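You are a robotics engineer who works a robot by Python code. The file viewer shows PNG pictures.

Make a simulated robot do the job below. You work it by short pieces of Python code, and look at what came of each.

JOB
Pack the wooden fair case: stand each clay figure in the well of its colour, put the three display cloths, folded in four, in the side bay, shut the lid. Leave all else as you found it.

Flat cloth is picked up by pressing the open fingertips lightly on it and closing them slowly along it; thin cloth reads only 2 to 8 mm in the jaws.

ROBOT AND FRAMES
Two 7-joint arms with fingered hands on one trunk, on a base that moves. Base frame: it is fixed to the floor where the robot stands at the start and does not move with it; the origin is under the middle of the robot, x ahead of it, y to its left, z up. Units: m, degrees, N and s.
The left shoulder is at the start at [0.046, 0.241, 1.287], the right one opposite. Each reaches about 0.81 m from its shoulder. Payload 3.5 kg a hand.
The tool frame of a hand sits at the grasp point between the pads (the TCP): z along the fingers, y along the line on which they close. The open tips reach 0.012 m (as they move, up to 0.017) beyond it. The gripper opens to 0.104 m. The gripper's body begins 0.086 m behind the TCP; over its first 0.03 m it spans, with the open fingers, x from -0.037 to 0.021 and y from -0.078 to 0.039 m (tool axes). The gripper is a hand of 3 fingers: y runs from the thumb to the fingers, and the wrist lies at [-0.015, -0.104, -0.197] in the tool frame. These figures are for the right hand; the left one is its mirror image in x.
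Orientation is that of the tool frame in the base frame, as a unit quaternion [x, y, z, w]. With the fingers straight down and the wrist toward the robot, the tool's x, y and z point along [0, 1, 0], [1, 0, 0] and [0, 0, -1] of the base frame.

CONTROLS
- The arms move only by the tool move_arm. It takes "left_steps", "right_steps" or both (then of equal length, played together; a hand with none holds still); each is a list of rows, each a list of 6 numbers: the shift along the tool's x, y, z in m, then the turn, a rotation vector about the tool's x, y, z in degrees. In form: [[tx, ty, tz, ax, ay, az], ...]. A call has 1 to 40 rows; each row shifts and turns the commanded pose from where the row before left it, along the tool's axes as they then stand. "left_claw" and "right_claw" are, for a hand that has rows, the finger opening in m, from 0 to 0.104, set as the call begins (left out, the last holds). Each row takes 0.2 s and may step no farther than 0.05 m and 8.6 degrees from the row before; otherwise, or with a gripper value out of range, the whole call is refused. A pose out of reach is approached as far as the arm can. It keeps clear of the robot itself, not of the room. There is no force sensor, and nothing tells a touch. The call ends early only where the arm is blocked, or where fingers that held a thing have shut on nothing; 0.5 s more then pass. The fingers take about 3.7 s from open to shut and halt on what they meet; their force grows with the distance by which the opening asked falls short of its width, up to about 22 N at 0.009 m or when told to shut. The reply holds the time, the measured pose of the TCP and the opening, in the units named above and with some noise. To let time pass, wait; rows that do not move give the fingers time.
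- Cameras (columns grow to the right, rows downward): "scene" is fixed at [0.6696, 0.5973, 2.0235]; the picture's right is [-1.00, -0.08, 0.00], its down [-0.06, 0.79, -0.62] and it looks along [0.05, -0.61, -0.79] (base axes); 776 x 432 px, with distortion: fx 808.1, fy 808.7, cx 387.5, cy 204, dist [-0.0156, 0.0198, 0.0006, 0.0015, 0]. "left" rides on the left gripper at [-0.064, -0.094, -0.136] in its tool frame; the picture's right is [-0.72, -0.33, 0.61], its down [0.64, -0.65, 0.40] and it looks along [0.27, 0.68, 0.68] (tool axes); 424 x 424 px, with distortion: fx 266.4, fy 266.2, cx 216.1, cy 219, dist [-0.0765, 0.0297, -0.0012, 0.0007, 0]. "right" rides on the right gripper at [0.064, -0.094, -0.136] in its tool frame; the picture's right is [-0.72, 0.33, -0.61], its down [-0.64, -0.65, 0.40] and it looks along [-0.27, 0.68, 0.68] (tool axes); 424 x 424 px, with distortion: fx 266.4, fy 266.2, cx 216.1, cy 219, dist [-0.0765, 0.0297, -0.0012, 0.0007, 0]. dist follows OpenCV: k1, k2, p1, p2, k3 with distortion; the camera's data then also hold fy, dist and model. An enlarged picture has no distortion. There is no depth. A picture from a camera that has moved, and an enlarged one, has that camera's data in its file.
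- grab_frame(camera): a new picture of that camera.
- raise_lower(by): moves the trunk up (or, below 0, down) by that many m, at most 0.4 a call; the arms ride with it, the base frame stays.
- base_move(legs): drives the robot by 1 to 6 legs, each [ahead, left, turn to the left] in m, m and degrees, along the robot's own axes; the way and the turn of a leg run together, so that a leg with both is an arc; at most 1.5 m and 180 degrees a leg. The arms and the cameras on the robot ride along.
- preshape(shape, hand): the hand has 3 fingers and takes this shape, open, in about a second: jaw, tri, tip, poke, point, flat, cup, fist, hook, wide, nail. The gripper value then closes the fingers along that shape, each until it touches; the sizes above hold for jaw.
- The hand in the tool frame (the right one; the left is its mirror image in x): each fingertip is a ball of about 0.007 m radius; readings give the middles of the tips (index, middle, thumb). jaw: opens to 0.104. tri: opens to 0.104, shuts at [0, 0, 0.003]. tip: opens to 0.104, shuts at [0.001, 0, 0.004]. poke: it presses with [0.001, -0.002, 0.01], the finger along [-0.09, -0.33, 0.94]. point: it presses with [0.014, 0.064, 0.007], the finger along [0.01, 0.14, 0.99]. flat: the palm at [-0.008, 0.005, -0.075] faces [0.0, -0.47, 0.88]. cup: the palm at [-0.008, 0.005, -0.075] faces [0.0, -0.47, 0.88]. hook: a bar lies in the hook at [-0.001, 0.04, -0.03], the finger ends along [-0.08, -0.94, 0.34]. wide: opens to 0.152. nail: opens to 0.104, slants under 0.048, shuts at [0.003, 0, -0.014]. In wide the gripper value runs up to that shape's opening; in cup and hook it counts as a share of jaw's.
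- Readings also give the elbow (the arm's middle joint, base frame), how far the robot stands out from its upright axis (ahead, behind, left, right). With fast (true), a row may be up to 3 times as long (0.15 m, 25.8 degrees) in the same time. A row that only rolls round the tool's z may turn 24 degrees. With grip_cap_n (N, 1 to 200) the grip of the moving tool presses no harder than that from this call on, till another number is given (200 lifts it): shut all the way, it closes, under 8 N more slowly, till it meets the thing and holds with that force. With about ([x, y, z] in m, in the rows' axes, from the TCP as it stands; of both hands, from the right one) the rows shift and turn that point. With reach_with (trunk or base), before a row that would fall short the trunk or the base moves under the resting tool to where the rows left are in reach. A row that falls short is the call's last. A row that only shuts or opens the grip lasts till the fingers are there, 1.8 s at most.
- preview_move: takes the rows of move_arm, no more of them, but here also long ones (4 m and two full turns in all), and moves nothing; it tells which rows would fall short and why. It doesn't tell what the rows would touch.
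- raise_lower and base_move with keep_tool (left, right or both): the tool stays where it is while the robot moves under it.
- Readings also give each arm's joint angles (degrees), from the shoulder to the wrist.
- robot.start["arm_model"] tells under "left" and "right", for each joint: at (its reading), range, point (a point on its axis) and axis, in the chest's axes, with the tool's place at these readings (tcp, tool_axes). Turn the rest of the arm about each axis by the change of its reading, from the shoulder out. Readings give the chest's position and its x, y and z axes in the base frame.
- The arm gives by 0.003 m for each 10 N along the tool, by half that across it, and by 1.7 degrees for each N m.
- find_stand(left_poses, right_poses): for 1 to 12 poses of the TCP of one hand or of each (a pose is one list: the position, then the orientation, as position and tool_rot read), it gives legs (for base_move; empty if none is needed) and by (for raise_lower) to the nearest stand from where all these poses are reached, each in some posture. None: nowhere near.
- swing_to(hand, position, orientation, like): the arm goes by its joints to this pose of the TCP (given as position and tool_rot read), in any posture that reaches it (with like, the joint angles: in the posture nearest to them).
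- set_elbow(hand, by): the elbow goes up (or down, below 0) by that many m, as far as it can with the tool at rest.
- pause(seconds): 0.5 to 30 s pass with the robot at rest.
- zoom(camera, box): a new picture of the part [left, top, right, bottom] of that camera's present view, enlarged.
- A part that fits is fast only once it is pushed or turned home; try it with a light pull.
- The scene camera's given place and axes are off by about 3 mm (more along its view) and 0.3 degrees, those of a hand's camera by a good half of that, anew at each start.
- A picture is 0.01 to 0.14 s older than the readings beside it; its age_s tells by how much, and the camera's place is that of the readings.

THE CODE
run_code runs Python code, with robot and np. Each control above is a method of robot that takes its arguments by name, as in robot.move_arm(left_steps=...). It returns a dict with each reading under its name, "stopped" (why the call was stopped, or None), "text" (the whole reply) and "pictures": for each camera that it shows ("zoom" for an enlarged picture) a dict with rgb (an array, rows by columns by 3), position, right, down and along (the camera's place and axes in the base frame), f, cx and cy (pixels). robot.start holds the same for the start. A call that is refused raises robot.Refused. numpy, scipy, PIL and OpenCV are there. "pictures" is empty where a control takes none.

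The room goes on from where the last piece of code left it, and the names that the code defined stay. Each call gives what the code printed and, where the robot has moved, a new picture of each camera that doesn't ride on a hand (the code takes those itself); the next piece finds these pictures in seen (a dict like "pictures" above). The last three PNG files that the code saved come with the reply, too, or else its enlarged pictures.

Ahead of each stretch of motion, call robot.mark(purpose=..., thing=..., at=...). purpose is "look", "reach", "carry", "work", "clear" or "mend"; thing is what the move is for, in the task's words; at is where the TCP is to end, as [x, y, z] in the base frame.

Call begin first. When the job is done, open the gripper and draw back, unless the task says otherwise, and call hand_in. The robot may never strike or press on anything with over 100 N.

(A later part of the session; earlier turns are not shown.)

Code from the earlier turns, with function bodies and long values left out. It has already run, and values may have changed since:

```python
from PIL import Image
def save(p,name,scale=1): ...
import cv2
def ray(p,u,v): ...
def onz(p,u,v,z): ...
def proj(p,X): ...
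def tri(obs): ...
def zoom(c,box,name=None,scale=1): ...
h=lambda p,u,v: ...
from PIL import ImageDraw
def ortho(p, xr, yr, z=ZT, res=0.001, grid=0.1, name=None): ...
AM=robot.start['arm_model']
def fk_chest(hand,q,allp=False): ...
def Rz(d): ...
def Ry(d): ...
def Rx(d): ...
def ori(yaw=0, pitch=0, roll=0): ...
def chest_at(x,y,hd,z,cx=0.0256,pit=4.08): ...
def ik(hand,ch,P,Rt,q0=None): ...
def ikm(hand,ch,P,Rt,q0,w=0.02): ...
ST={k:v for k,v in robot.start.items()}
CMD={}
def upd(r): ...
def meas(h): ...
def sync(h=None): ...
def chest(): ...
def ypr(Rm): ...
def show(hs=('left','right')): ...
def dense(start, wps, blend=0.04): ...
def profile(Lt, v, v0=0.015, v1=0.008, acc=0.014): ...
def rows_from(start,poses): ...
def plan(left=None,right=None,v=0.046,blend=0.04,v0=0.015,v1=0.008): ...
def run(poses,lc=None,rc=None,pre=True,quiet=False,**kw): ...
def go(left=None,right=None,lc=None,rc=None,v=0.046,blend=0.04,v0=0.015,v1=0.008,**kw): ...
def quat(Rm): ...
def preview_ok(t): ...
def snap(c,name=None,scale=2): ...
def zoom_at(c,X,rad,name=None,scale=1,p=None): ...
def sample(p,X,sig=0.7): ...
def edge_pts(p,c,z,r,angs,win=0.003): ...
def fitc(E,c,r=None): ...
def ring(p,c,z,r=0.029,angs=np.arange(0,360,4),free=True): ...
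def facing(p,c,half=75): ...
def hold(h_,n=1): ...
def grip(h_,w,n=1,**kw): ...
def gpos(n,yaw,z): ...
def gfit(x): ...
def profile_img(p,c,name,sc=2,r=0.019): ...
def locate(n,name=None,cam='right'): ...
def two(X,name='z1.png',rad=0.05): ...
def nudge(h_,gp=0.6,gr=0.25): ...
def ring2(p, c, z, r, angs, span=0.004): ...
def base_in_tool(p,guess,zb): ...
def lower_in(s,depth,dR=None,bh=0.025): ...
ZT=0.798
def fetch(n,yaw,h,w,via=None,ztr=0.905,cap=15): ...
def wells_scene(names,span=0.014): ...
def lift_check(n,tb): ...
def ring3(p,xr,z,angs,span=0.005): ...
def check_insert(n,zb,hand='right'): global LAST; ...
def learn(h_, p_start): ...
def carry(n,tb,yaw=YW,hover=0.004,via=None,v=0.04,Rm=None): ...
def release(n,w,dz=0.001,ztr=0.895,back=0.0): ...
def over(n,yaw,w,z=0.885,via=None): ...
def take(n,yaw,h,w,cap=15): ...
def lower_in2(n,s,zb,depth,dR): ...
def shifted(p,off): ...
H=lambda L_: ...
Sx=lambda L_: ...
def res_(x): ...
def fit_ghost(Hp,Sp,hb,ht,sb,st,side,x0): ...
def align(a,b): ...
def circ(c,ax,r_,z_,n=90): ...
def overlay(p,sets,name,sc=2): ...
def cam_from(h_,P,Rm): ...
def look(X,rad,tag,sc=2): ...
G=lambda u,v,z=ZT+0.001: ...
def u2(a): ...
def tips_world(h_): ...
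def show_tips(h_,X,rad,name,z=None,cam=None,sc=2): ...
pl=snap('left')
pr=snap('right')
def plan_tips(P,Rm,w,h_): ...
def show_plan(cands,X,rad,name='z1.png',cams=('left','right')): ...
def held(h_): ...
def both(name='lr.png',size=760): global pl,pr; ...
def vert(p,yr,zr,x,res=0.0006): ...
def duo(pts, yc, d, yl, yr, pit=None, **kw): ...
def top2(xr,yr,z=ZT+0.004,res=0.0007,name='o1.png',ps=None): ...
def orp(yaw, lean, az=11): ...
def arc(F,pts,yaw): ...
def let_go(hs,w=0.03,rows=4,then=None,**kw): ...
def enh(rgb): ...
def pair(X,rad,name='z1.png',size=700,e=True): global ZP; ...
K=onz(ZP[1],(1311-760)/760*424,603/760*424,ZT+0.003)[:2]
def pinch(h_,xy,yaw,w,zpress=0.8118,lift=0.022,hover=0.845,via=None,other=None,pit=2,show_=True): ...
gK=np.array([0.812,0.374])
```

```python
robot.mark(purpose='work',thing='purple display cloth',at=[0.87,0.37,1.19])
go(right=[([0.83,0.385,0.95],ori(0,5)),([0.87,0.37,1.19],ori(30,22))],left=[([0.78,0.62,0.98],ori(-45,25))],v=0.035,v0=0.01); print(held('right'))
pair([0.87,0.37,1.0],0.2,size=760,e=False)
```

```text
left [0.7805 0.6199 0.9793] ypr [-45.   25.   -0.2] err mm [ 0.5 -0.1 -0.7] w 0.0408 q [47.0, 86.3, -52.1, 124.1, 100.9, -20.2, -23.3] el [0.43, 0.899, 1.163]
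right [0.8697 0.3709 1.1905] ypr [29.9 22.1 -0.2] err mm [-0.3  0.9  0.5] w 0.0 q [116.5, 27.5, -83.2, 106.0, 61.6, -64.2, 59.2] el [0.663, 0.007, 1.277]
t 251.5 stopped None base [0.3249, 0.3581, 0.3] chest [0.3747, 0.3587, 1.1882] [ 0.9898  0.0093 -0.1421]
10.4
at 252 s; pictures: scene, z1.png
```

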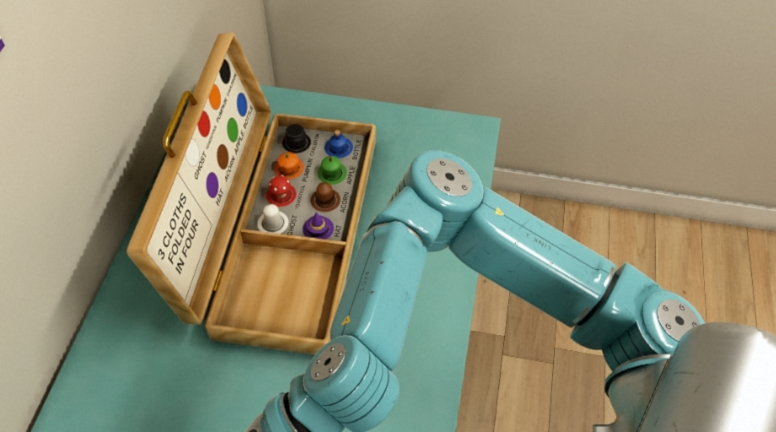

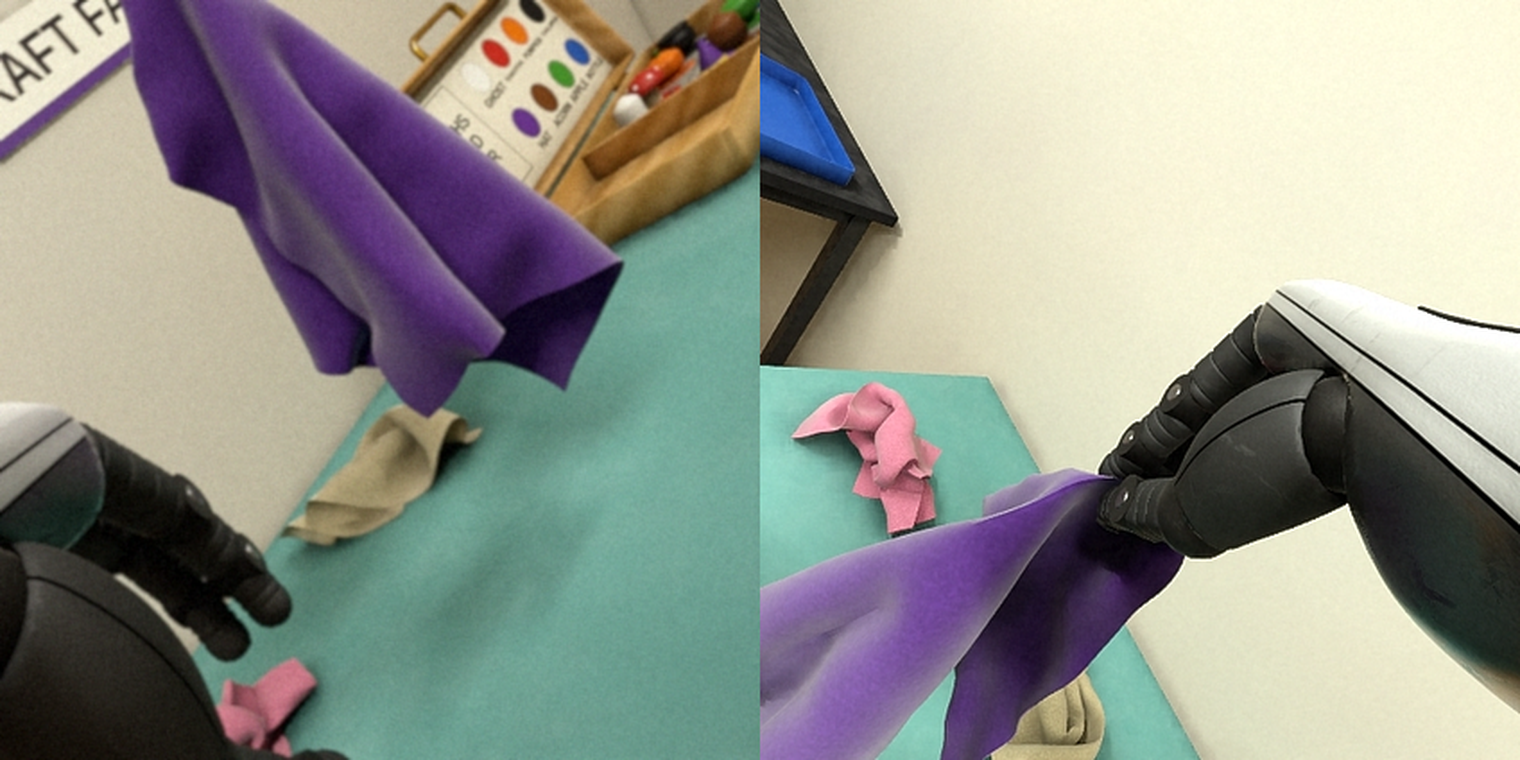

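```python
def upright(p,X,hw,zr,res=0.0005):
    X=np.array(X,float); d=X[:2]-p['position'][:2]; d/=np.linalg.norm(d); r=np.array([d[1],-d[0],0])
    ss=np.arange(-hw,hw,res); zs=np.arange(zr[1],zr[0],-res); Z,S_=np.meshgrid(zs,ss,indexing='ij')
    W=np.stack([X[0]+S_*r[0],X[1]+S_*r[1],Z],-1); Pn=W-p['position']; cz=Pn@p['along']; a=(Pn@p['right'])/cz; b=(Pn@p['down'])/cz; r2=a*a+b*b
    if p.get('dist') is not None:
        k1,k2,p1,p2,k3=p['dist']; f=1+k1*r2+k2*r2**2; a,b=a*f,b*f
    u=(p['f']*a+p['cx']).astype(np.float32); v=(p['f']*b+p['cy']).astype(np.float32); u[(cz<0.01)|(r2>2)]=-10
    I=Image.fromarray(cv2.remap(p['rgb'],u,v,cv2.INTER_CUBIC)); dr=ImageDraw.Draw(I,'RGBA')
    for g in np.arange(np.ceil(zr[0]/0.05)*0.05,zr[1],0.05): y_=(zr[1]-g)/res; dr.line([(0,y_),(I.width,y_)],fill=(255,255,0,70)); dr.text((2,y_+1),'%.2f'%g,fill=(255,0,0))
    dr.line([(hw/res,0),(hw/res,I.height)],fill=(255,255,0,70))
    def back(u_,v_):
        Wp=np.array([X[0],X[1],zr[1]-v_*res])+(u_*res-hw)*r; return (p,*proj(p,Wp)[0])
    return np.array(I),back
def hang_view(X,hw=0.15,zr=(0.82,1.22),res=0.0005,name='z1.png',ps=None):
    global BK
    ps=ps or [snap('left'),snap('right')]; o=[upright(p,X,hw,zr,res) for p in ps]; BK=[b for _,b in o]
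    Image.fromarray(np.hstack([i for i,_ in o])).save(name); print([p['position'] for p in ps])
hang_view([0.87,0.37,1.0])
```

```text
[array([0.6341, 0.6759, 1.0638]), array([0.7169, 0.3581, 1.2803])]
at 255 s; pictures: z1.png
```

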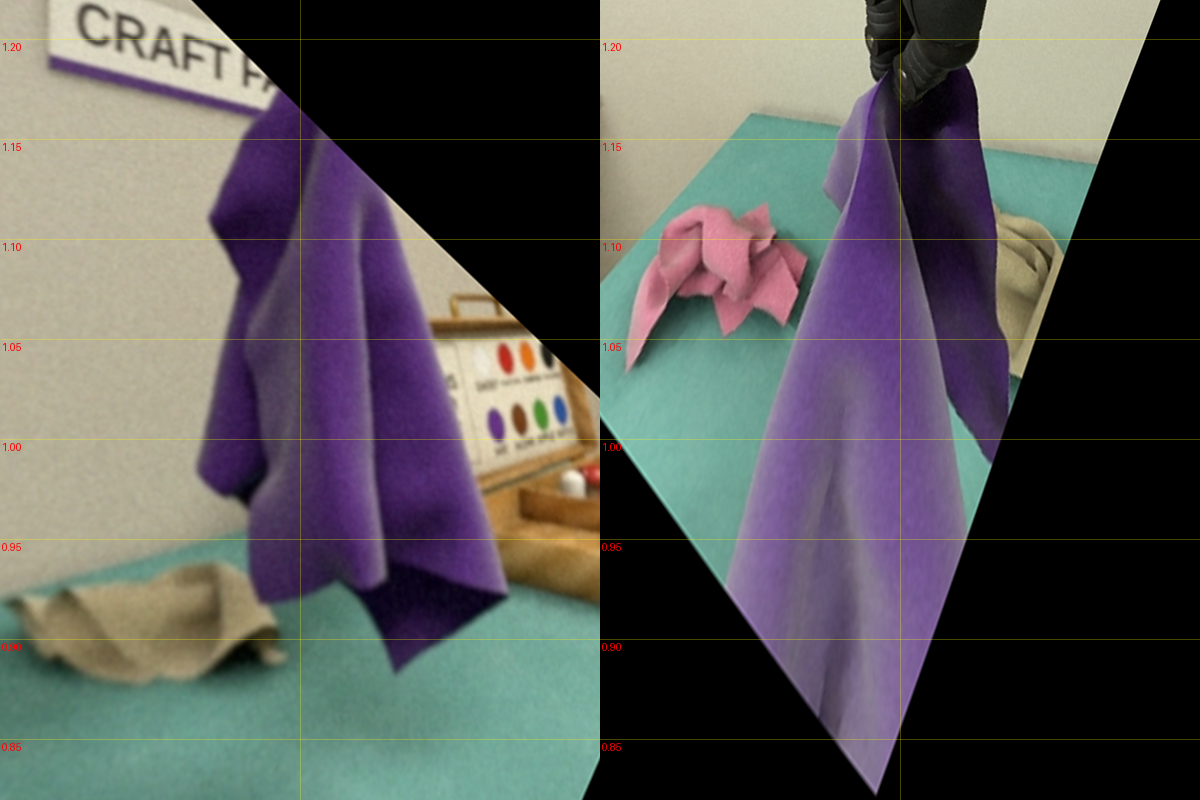

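```python
robot.mark(purpose='reach',thing='purple display cloth',at=[0.81,0.41,0.90])
go(right=[([0.82,0.36,1.16],ori(48,8))],left=[([0.80,0.53,0.93],ori(-25,5,-35))],lc=0.05,v=0.03); nudge('left',0.8,0.1); print(held('right'))
hang_view([0.82,0.36,1.0],zr=(0.80,1.18))
```

```text
left [0.8005 0.5306 0.9293] ypr [-25.3   5.  -34.8] err mm [ 0.5  0.6 -0.7] w 0.0497 q [54.9, 62.5, -57.8, 110.5, 89.4, -39.9, 21.4] el [0.517, 0.857, 1.086]
right [0.82   0.3606 1.1592] ypr [47.9  8.1  0. ] err mm [ 0.   0.6 -0.8] w 0.0 q [114.2, 29.8, -80.2, 104.1, 84.9, -64.4, 33.0] el [0.662, -0.004, 1.267]
t 257.7 stopped None base [0.3249, 0.3581, 0.3] chest [0.3746, 0.3586, 1.1884] [ 0.9899  0.0093 -0.1418]
10.4
[array([0.7133, 0.5938, 1.0714]), array([0.6964, 0.3205, 1.2801])]
at 258 s; pictures: scene, z1.png
```

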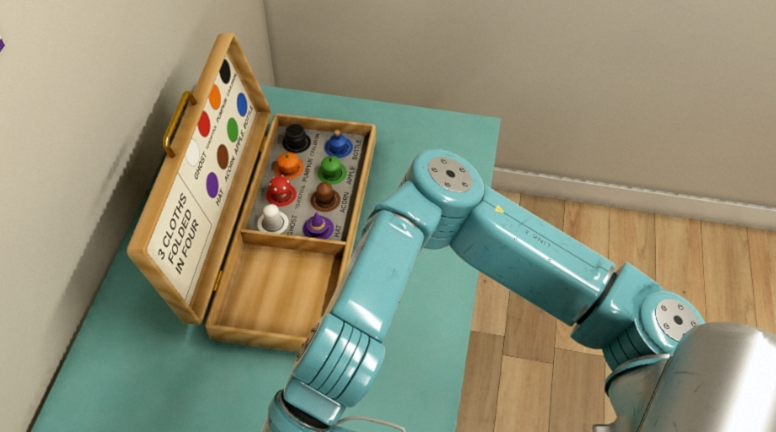

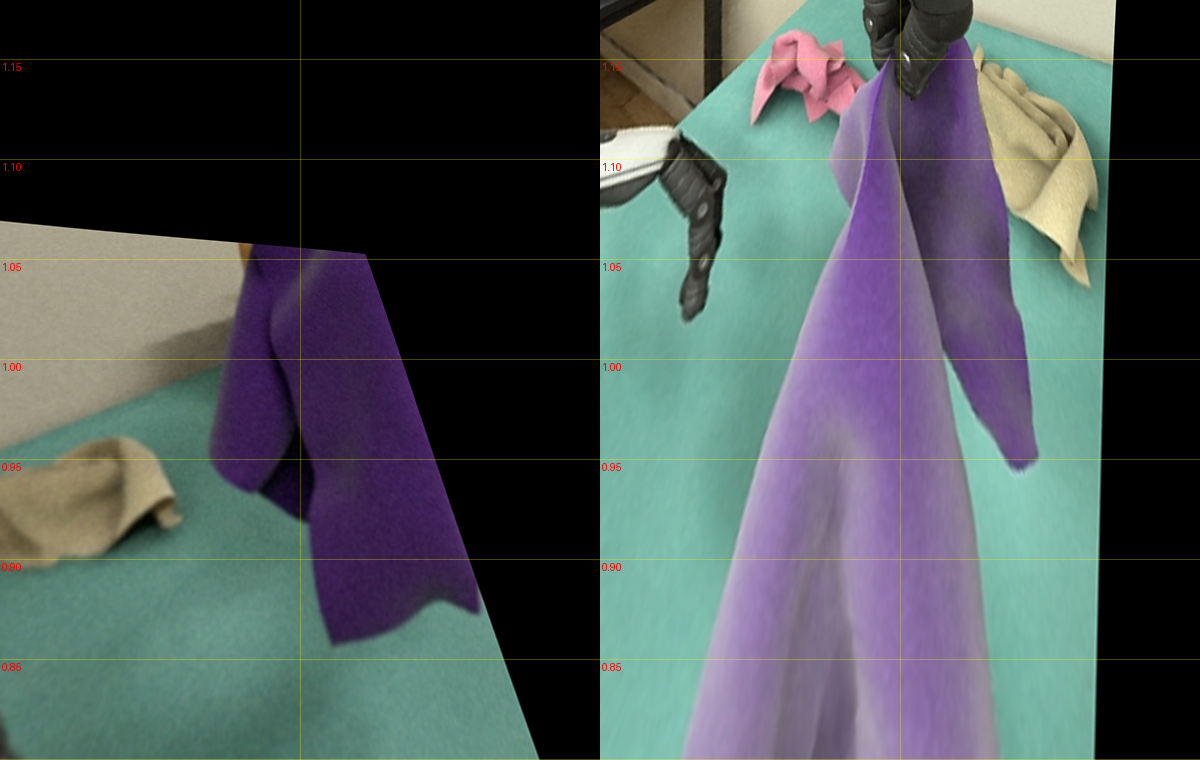

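```python
def epi(obs,cam,ts,X,rad,name='z1.png',sc=2):
    o,d=ray(*obs); p=zoom_at(cam,X,rad); im=Image.fromarray(p['rgb']); im=im.resize((im.width*sc,im.height*sc),Image.LANCZOS); dr=ImageDraw.Draw(im)
    for t in ts:
        u,v=(proj(p,o+d*t)[0]+0.25)*sc; dr.ellipse([u-2,v-2,u+2,v+2],fill=(255,255,0)); dr.text((u+4,v-12),'%d'%round(t*100),fill=(255,255,0))
    im.save(name); return o,d,p
ob=BK[0](332,646)
o,d,pe=epi(ob,'right',np.arange(0.22,0.40,0.01),[0.80,0.39,0.89],0.11); print(o,d)
```

```text
[0.7133 0.5938 1.0714] [ 0.2751 -0.7176 -0.6399]
at 259 s; pictures: z1.png
```

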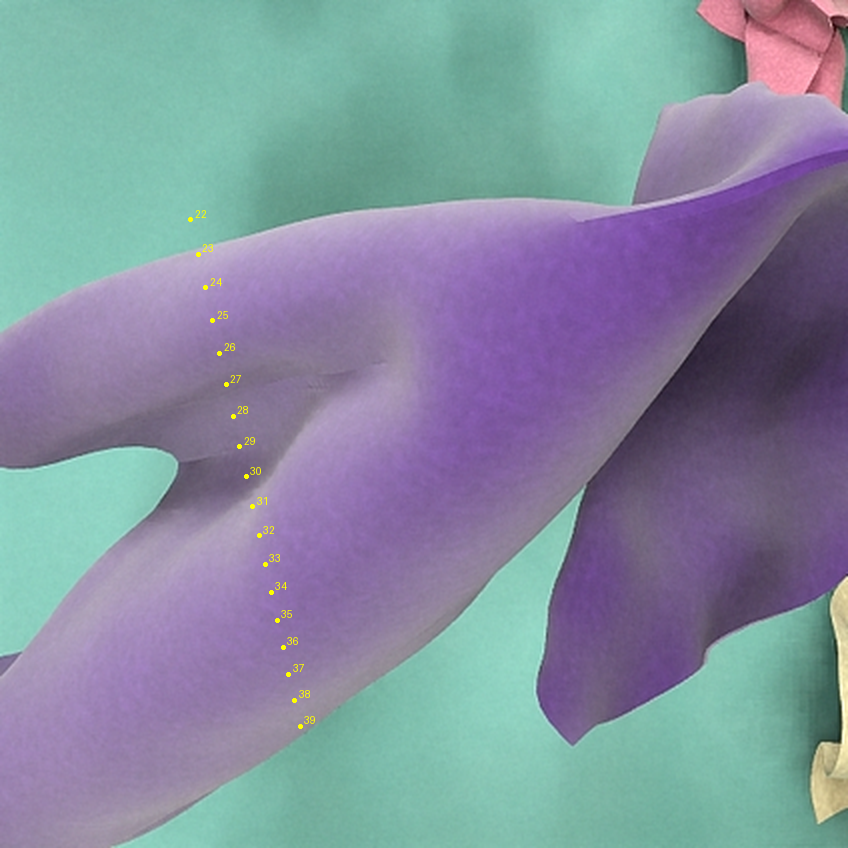

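```python
c0=np.array([0.6341,0.6759,1.0638]); X0=np.array([0.87,0.37]); dd=(X0-c0[:2])/np.linalg.norm(X0-c0[:2]); rr=np.array([dd[1],-dd[0],0])
def prev_ray(u_,v_):
    W=np.array([0.87,0.37,1.22-v_*0.0005])+(u_*0.0005-0.15)*rr
    T=lambda x: Rz(18)@(x-np.array([0.8697,0.3709,1.1905]))+np.array([0.82,0.3606,1.1592])
    a=T(c0); b=T(W); return a,(b-a)/np.linalg.norm(b-a)
def meet(r1,r2):
    A_=np.zeros((3,3));b=np.zeros(3)
    for o_,d_ in(r1,r2): M=np.eye(3)-np.outer(d_,d_);A_+=M;b+=M@o_
    X=np.linalg.solve(A_,b); return X,[round(float(np.linalg.norm(np.cross(X-o_,d_))),4) for o_,d_ in(r1,r2)]
for a,b in (((260,602),(332,646)),((340,582),(437,599)),((384,584),(480,613)),((247,340),(270,320)),((250,520),(310,520))):
    X,e=meet(prev_ray(*a),ray(*BK[0](*b))); print(X,e,np.linalg.norm(X-[0.82,0.36,1.155]))
for t in np.arange(0.24,0.33,0.01): X=o+d*t; print(round(t,2),X,round(np.linalg.norm(X-[0.82,0.36,1.155]),3))
```

```text
[0.7843 0.4068 0.9073] [0.0019, 0.0019] 0.2546540657291464
[0.7476 0.3908 0.9243] [0.0006, 0.0006] 0.2437431410776228
[0.7317 0.384  0.9236] [0.0043, 0.0043] 0.24888124092680539
[0.8229 0.3881 1.022 ] [0.0029, 0.0029] 0.13597428683089996
[0.7984 0.3998 0.9428] [0.0035, 0.0035] 0.2169980399677786
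0.24 [0.7793 0.4216 0.9178] 0.248
0.25 [0.7821 0.4144 0.9114] 0.252
0.26 [0.7848 0.4072 0.905 ] 0.257
0.27 [0.7876 0.4001 0.8986] 0.261
0.28 [0.7903 0.3929 0.8922] 0.266
0.29 [0.7931 0.3857 0.8858] 0.272
0.3 [0.7958 0.3785 0.8794] 0.277
0.31 [0.7986 0.3714 0.873 ] 0.283
0.32 [0.8013 0.3642 0.8666] 0.289
0.33 [0.8041 0.357  0.8602] 0.295
at 259 s; pictures: none, as the robot has not moved
```

```python
def unit(v): v=np.array(v,float); return v/np.linalg.norm(v)
def frame(y,zhint):
    y=unit(y); z=unit(np.array(zhint)-y*(np.array(zhint)@y)); return np.c_[np.cross(y,z),y,z]
H0=np.array([0.82,0.3606,0]); Tt=lambda x: Rz(45)@(np.array(x)-H0)+H0+[0.02,0,0]
Ka=Tt([0.7843,0.407,0.907]); nrm=Rz(45)@unit([-0.268,0.921,0.2]); bis=Rz(45)@unit([-0.327,-0.363,0.872])
out=u2(61); Rg=frame(-nrm,[-out[0]*0.87,-out[1]*0.87,-0.5]); print(ypr(Rg),Ka)
Gp=Ka+0.026*bis
go(right=[([0.84,0.3606,1.159],ori(93,8))],left=[(Gp-0.06*Rg[:,2],Rg)],v=0.03,v1=0.008); nudge('left',0.8,0.1); print(held('right'))
def hand_view(h_,X,rad,pts=(),name='z1.png'):
    ims=[]
    for c in('left','right'):
        p=zoom_at(c,X,rad); overlay(p,[(np.array(pts),(255,255,0))] if len(pts) else [],'tmp.jpg',2); ims.append(np.array(Image.open('tmp.jpg'))); HV[c]=p
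    Image.fromarray(np.hstack(ims)).resize((1400,700),Image.LANCZOS).save(name)
HV={}
hand_view('left',Ka+[0,0,0.02],0.09,[Ka,Gp,Tt([0.7476,0.3908,0.9243]),Tt([0.7984,0.3998,0.9428])])
```

```text
[ -8.9 -23.  -58.5] [0.7819 0.3682 0.907 ]
left [0.8133 0.398  0.9587] ypr [ -9.  -23.1 -58.2] err mm [ 0.3 -0.4  0.2] w 0.0497 q [61.3, 37.4, -57.9, 90.5, 104.8, -53.7, 28.9] el [0.604, 0.765, 1.043]
right [0.8399 0.361  1.1588] ypr [93.2  8.1 -0.2] err mm [-0.1  0.4 -0.2] w 0.0 q [104.1, 19.9, -68.0, 72.3, 115.3, -78.1, -36.4] el [0.688, 0.044, 1.225]
t 261.0 stopped None base [0.3249, 0.3581, 0.3] chest [0.3751, 0.3586, 1.187] [ 0.9897  0.0093 -0.1431]
10.0
at 262 s; pictures: scene, z1.png
```

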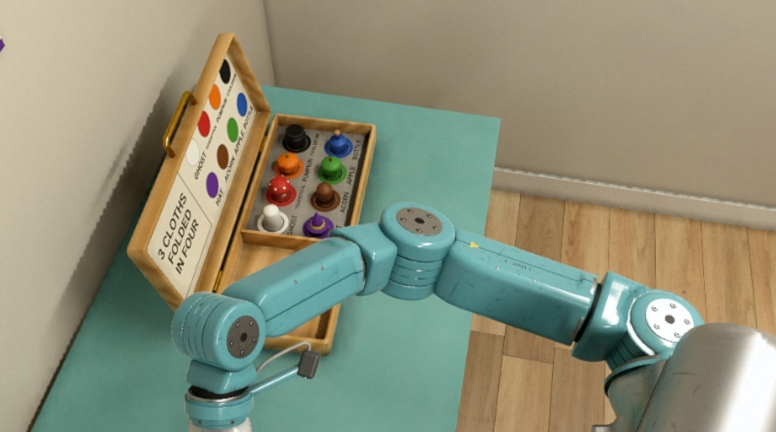

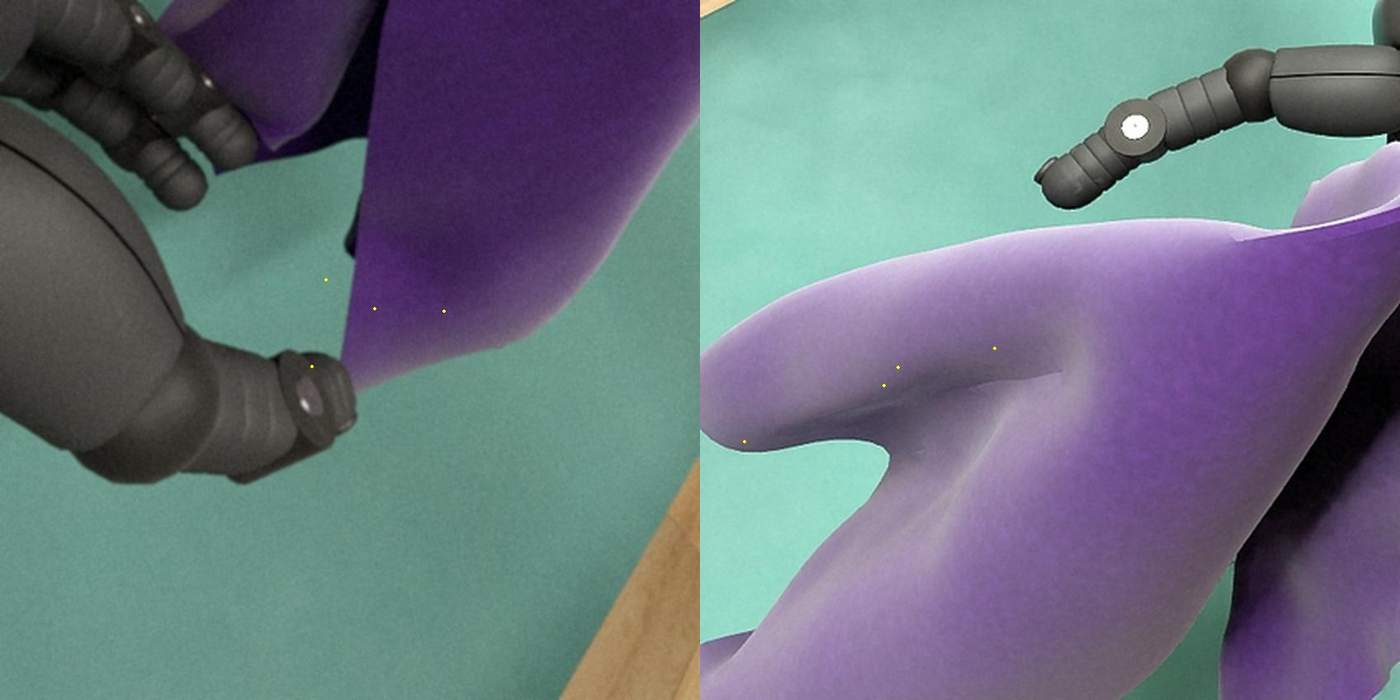

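```python
k=424/700
Ka2=onz(HV['left'],337*k,400*k,0.907); e1p=onz(HV['left'],500*k,347*k,0.9243); e2p=onz(HV['left'],357*k,258*k,0.945); print(Ka2,e1p,e2p,np.linalg.norm(Ka2-[0.84,0.361,1.155]))
Gp=Ka2+0.026*bis; P,Rm=meas('left'); print(Rm.T@(Gp-P))
Gt=Gp-Rg@np.array([0.0025,-0.003,0.003])
go(left=[(Gt-0.035*Rg[:,2],Rg),(Gt,Rg)],v=0.018,v1=0.006,blend=0.01)
hand_view('left',Ka2+[0,0,0.02],0.07,[Ka2,Gp])
```

```text
[0.7707 0.369  0.907 ] [0.7489 0.3236 0.9243] [0.7957 0.3618 0.945 ] 0.25761207216067106
[-0.0005 -0.0102  0.0651]
left [0.7751 0.3554 0.9328] ypr [ -9.1 -22.9 -58.2] err mm [-0.2 -0.3  0.2] w 0.0497 q [58.7, 36.4, -63.7, 98.1, 96.8, -45.3, 36.8] el [0.598, 0.7591, 1.03]
t 264.3 stopped None base [0.3249, 0.3581, 0.3] chest [0.3749, 0.3587, 1.1876] [ 0.9897  0.0093 -0.1425]
at 265 s; pictures: scene, z1.png
```

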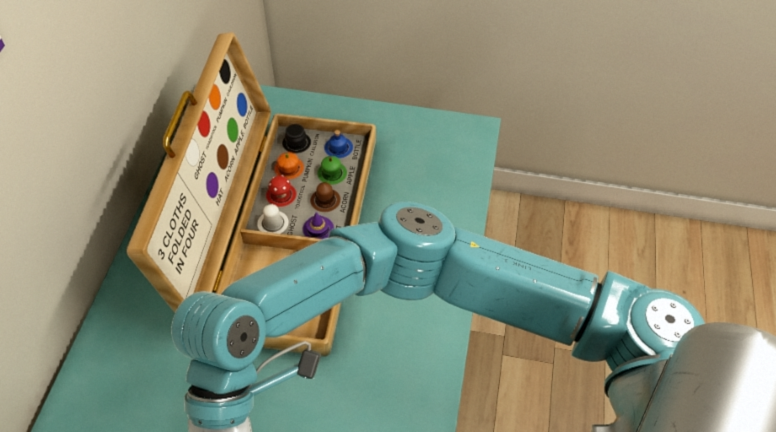

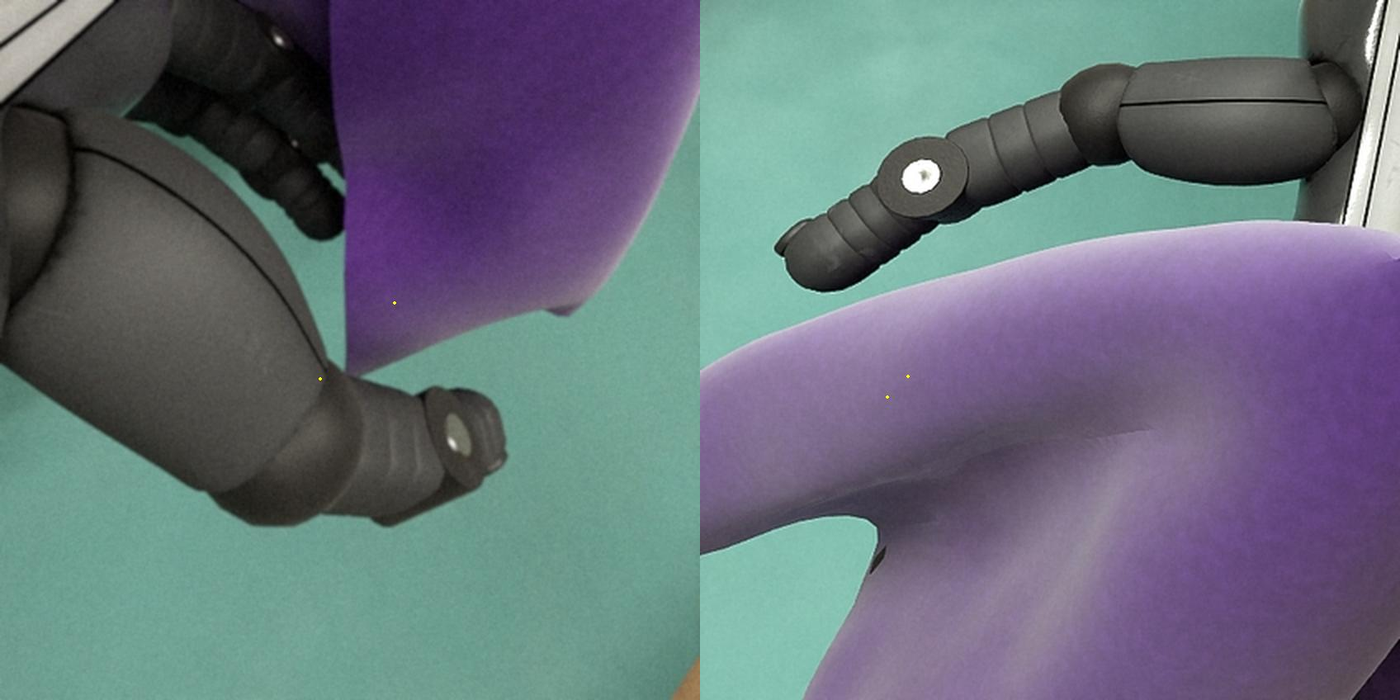

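```python
go(left=[(Gt+0.006*Rg[:,2],Rg)],v=0.008,quiet=True)
grip('left',0.0,grip_cap_n=22,quiet=True)
if ST['left_gripper_width']>0.012: grip('left',0.0,quiet=True)
print(held('left'),ST['left_fingertips'])
hand_view('left',Ka2+[0,0,0.02],0.07)
```

```text
8.3 [[-0.0069, 0.0021, 0.0038], [0.011, -0.0033, 0.003], [0.0003, -0.0089, 0.0041]]
at 269 s; pictures: scene, z1.png
```

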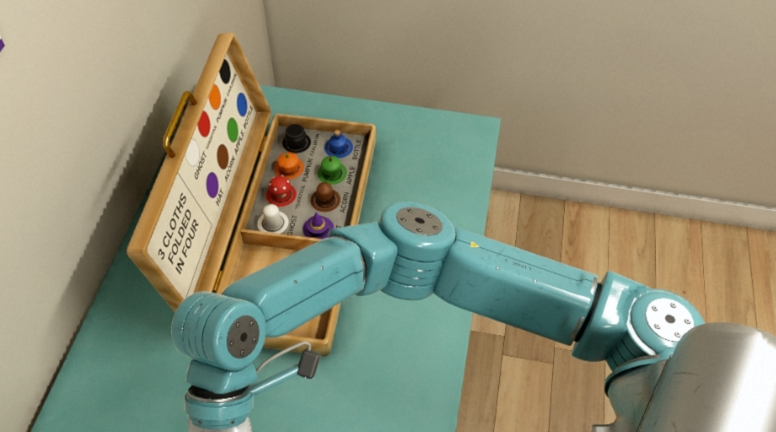

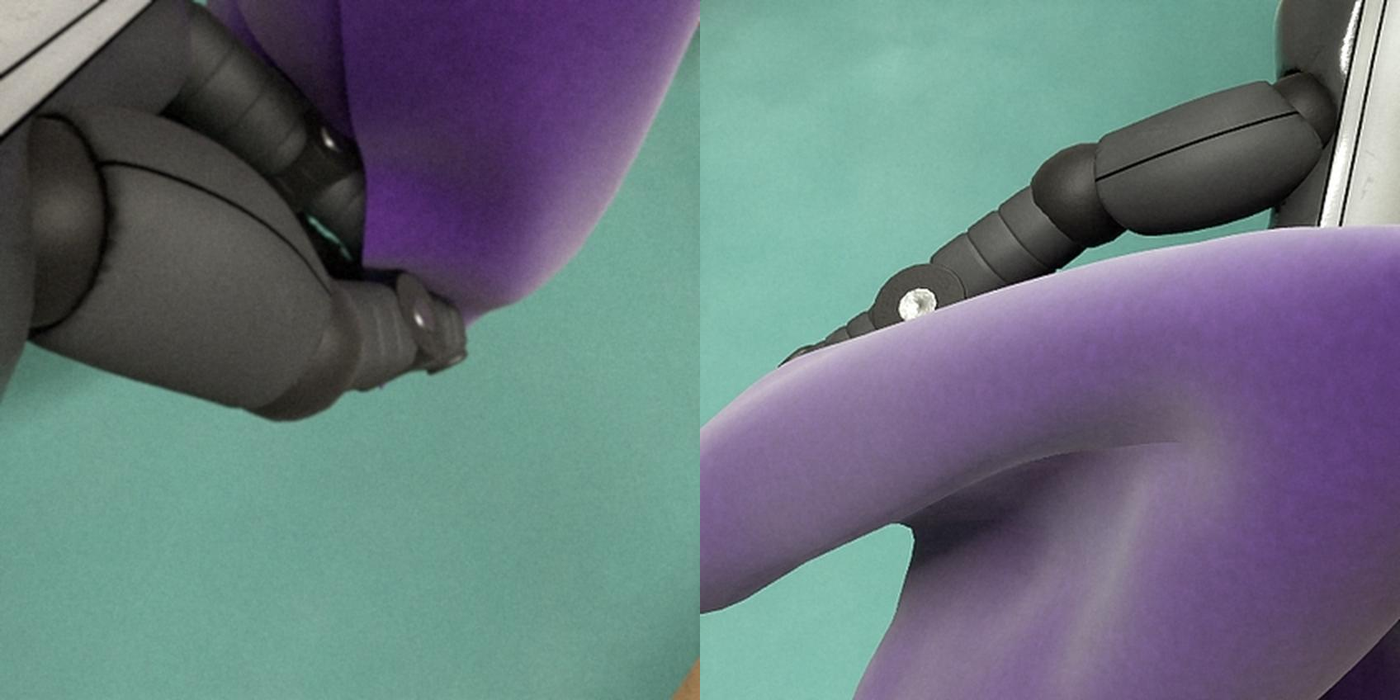

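```python
import inspect
show()
print(held('left'), held('right'))
both()
ps = snap('scene','scene.png')
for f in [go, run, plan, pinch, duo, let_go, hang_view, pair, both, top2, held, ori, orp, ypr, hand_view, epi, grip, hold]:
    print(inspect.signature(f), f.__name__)
```

```text
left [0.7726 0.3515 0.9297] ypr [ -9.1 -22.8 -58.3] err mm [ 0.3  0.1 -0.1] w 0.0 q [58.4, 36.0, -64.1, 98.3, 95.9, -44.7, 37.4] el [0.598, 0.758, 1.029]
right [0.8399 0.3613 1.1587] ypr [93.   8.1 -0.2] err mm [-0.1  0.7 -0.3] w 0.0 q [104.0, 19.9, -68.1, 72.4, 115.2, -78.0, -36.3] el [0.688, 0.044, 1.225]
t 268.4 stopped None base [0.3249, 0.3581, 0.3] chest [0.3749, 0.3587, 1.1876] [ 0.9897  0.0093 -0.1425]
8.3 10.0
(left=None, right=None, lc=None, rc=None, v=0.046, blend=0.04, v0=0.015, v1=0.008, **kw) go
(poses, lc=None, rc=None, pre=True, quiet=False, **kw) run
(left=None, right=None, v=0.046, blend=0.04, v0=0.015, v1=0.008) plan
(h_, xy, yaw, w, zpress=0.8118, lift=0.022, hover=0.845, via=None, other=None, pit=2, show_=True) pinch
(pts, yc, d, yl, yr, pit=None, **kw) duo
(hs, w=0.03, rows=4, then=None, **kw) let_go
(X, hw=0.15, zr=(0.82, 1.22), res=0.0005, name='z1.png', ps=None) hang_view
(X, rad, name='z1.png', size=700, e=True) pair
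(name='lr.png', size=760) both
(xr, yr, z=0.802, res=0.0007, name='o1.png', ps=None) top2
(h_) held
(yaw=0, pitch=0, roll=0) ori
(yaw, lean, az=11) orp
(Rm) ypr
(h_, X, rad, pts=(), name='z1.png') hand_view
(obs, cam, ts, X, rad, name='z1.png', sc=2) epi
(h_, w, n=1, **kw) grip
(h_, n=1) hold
at 269 s; pictures: lr.png, scene.png
```

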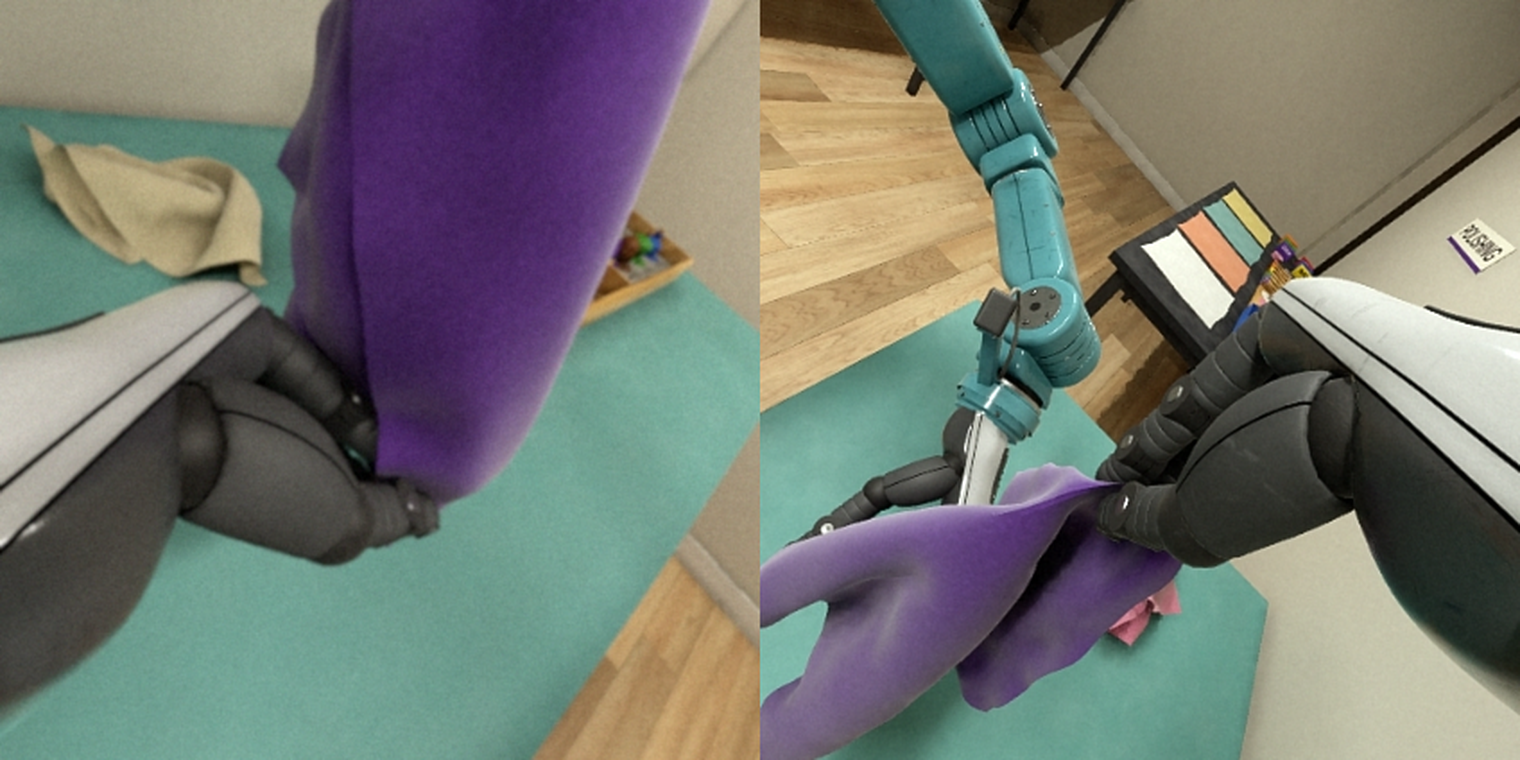

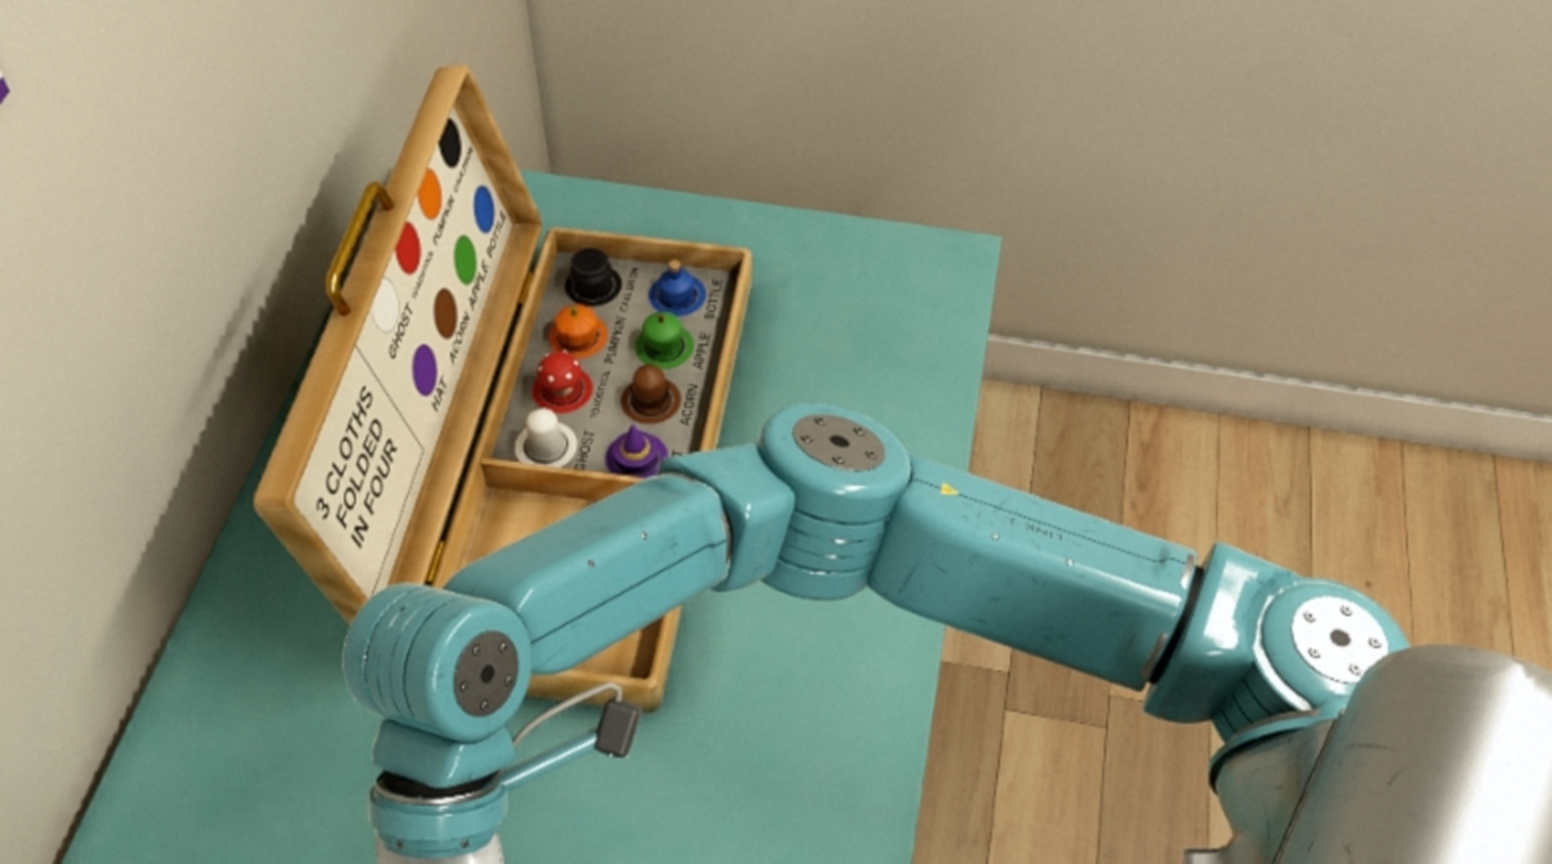

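```python
np.set_printoptions(precision=4, suppress=True)
print(CMD['left'][1] if isinstance(CMD['left'],(tuple,list)) else CMD['left'])
print(ori(0,0,30))
print(ori(0,30,0))
```

```text
[[ 0.0804  0.8581 -0.5072]
 [ 0.5159 -0.4712 -0.7154]
 [-0.8529 -0.2041 -0.4805]]
[[ 0.     1.     0.   ]
 [ 0.866  0.     0.5  ]
 [ 0.5    0.    -0.866]]
[[ 0.     0.866  0.5  ]
 [ 1.     0.     0.   ]
 [ 0.     0.5   -0.866]]
at 269 s; pictures: none, as the robot has not moved
```

```python
print(ST.keys())
qL=ST['left_joints'] if 'left_joints' in ST else None
qR=ST['right_joints'] if 'right_joints' in ST else None
print(qL,qR, AM['left']['range'])
for y,p,r in [(-25,8,0),(-25,25,-10),(-25,25,-30),(-45,8,-10),(-45,20,-20),(-10,10,-45),(-20,0,-45),(-10,0,-60)]:
    q,e,m,el=ikm('left',chest(),[0.83,0.40,1.17],ori(y,p,r),qL); print('L',y,p,r,q.round(0),round(e,4),round(m),el)
for y,p,r in [(5,-10,50),(10,0,45),(30,0,40),(45,8,30),(60,8,20),(0,0,58),(-20,0,58)]:
    q,e,m,el=ikm('right',chest(),[0.82,0.32,0.96],ori(y,p,r),qR); print('R',y,p,r,q.round(0),round(e,4),round(m),el)
```

```text
dict_keys(['stopped', 'text', 'time', 'left_position', 'left_tool_rot', 'left_gripper_width', 'left_shape', 'left_fingertips', 'left_joint angles', 'left_elbow', 'right_position', 'right_tool_rot', 'right_gripper_width', 'right_shape', 'right_fingertips', 'right_joint angles', 'right_elbow', 'trunk travel left (down, up)', 'robot x, y, heading', 'stands out', 'chest position', 'chest axes', 'pictures', 'arm_model', "left joints allow a turn about the tool's z of", "right joints allow a turn about the tool's z of", 'stopped in row 7 (right hand)'])
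None None [[-66.0, 170.0], [-23.0, 147.0], [-147.0, 147.0], [2.0, 144.0], [-164.0, 164.0], [-115.0, 115.0], [-172.0, 172.0]]
Traceback (most recent call last):
  File "code105", line 6, in <module>
    q,e,m,el=ikm('left',chest(),[0.83,0.40,1.17],ori(y,p,r),qL); print('L',y,p,r,q.round(0),round(e,4),round(m),el)
             ~~~^^^^^^^^^^^^^^^^^^^^^^^^^^^^^^^^^^^^^^^^^^^^^^^
  File "code9", line 10, in ikm
    s=least_squares(f,q0,bounds=(rg[:,0]+1,rg[:,1]-1),max_nfev=150)
ValueError: Initial guess is outside of provided bounds
at 269 s; pictures: none, as the robot has not moved
```

```python
def Q(h): return ST[h+'_joint angles']
def tryik(h,P,os_,ch=None,q0=None):
    for o in os_:
        q,e,m,el=ikm(h,ch or chest(),P,ori(*o) if len(o)==3 and np.ndim(o)==1 else o,Q(h) if q0 is None else q0); print(h[0],np.round(P,3),o if np.ndim(o)==1 else ypr(o),q.round(0),'e',round(e,4),'m',round(m),'el',el.round(2))
tryik('left',[0.83,0.40,1.17],[(-25,8,0),(-25,25,-10),(-25,25,-30),(-45,8,-10),(-45,20,-20),(-10,10,-45),(-20,0,-45),(-10,0,-60)])
tryik('right',[0.82,0.32,0.96],[(5,-10,50),(10,0,45),(30,0,40),(45,8,30),(60,8,20),(0,0,58),(-20,0,58)])
```

```text
l [0.83 0.4  1.17] (-25, 8, 0) [107.  28. -68. 108.  69. -86.  53.] e 0.0 m 29 el [0.66 0.72 1.24]
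l [0.83 0.4  1.17] (-25, 25, -10) [ 92.  35. -58. 123.  51. -78.  63.] e 0.0 m 21 el [0.65 0.76 1.17]
l [0.83 0.4  1.17] (-25, 25, -30) [ 82.  39. -50. 123.  56. -67.  70.] e 0.0 m 21 el [0.63 0.78 1.13]
l [0.83 0.4  1.17] (-45, 8, -10) [101.  33. -62. 100.  87. -74.  27.] e 0.0 m 41 el [0.66 0.74 1.21]
l [0.83 0.4  1.17] (-45, 20, -20) [ 91.  40. -56. 108.  84. -61.  33.] e 0.0 m 36 el [0.64 0.78 1.17]
l [0.83 0.4  1.17] (-10, 10, -45) [ 83.  40. -50. 119.  64. -67.  83.] e 0.0 m 25 el [0.63 0.78 1.14]
l [0.83 0.4  1.17] (-20, 0, -45) [ 90.  40. -56. 103.  92. -63.  56.] e 0.0 m 41 el [0.64 0.78 1.16]
l [0.83 0.4  1.17] (-10, 0, -60) [ 79.  44. -51. 112.  83. -52.  74.] e 0.0 m 32 el [0.61 0.8  1.13]
r [0.82 0.32 0.96] (5, -10, 50) [ 59.  44. -59. 109.  71. -45.  61.] e 0.0 m 35 el [ 0.59 -0.07  1.05]
r [0.82 0.32 0.96] (10, 0, 45) [ 53.  42. -52. 115.  56. -50.  66.] e 0.0 m 29 el [ 0.58 -0.06  1.03]
r [0.82 0.32 0.96] (30, 0, 40) [ 76.  44. -76. 102.  91. -41.  33.] e 0.0 m 42 el [ 0.62 -0.07  1.1 ]
r [0.82 0.32 0.96] (45, 8, 30) [ 77.  43. -76. 101.  92. -42.  17.] e 0.0 m 43 el [ 0.63 -0.06  1.11]
r [0.82 0.32 0.96] (60, 8, 20) [ 82.  39. -78.  96. 100. -49.  -4.] e 0.0 m 48 el [ 0.64 -0.05  1.12]
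r [0.82 0.32 0.96] (0, 0, 58) [ 41.  43. -47. 119.  44. -41.  81.] e 0.0 m 25 el [ 0.54 -0.07  1.  ]
r [0.82 0.32 0.96] (-20, 0, 58) [ 116.   28. -146.  127.  163.   59.   23.] e 0.013 m 1 el [ 0.67 -0.01  1.25]
at 269 s; pictures: none, as the robot has not moved
```

```python
pL0=CMD['left'][0]; pR0=CMD['right'][0]
Lw=[([0.79,0.435,0.975],ori(-12,-17,-52)),([0.815,0.46,1.07],ori(-16,-6,-42)),([0.83,0.39,1.17],ori(-20,5,-30))]
Rw=[([0.835,0.29,1.125],ori(72,6,10)),([0.825,0.255,1.045],ori(48,3,27)),([0.82,0.31,0.96],ori(22,0,45))]
ps_=plan(left=Lw,right=Rw,v=0.03,blend=0.06)
print([round(float(np.linalg.norm(a[0]-b[0])),3) for a,b in zip(ps_['left'],ps_['right'])])
```

```text
[0.231, 0.217, 0.209, 0.204, 0.2, 0.196, 0.192, 0.188, 0.188, 0.189, 0.188, 0.187, 0.184, 0.185, 0.193, 0.206, 0.22, 0.225]
at 269 s; pictures: none, as the robot has not moved
```

```python
robot.mark(purpose='work',thing='purple display cloth',at=[0.83,0.39,1.17])
run(ps_)
print(held('left'),held('right'))
both()
hang_view([0.82,0.35,1.0],0.16,(0.80,1.2),ps=[pl,pr])
```

```text
left [0.8302 0.39   1.1699] ypr [-20.    5.1 -29.9] err mm [ 0.2  0.  -0.1] w 0.0 q [96.1, 35.2, -59.7, 106.8, 78.6, -71.7, 62.4] el [0.652, 0.755, 1.19]
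right [0.8201 0.3108 0.9592] ypr [22.  0. 45.] err mm [ 0.1  0.8 -0.8] w 0.0 q [81.0, 48.8, -86.1, 106.2, 88.3, -29.6, 44.9] el [0.61, -0.088, 1.121]
t 272.7 stopped None base [0.3249, 0.3581, 0.3] chest [0.3749, 0.3586, 1.1875] [ 0.9897  0.0093 -0.1426]
8.1 10.0
[array([0.7334, 0.434 , 1.313 ]), array([0.7508, 0.2291, 1.1003])]
at 273 s; pictures: scene, lr.png, z1.png
```

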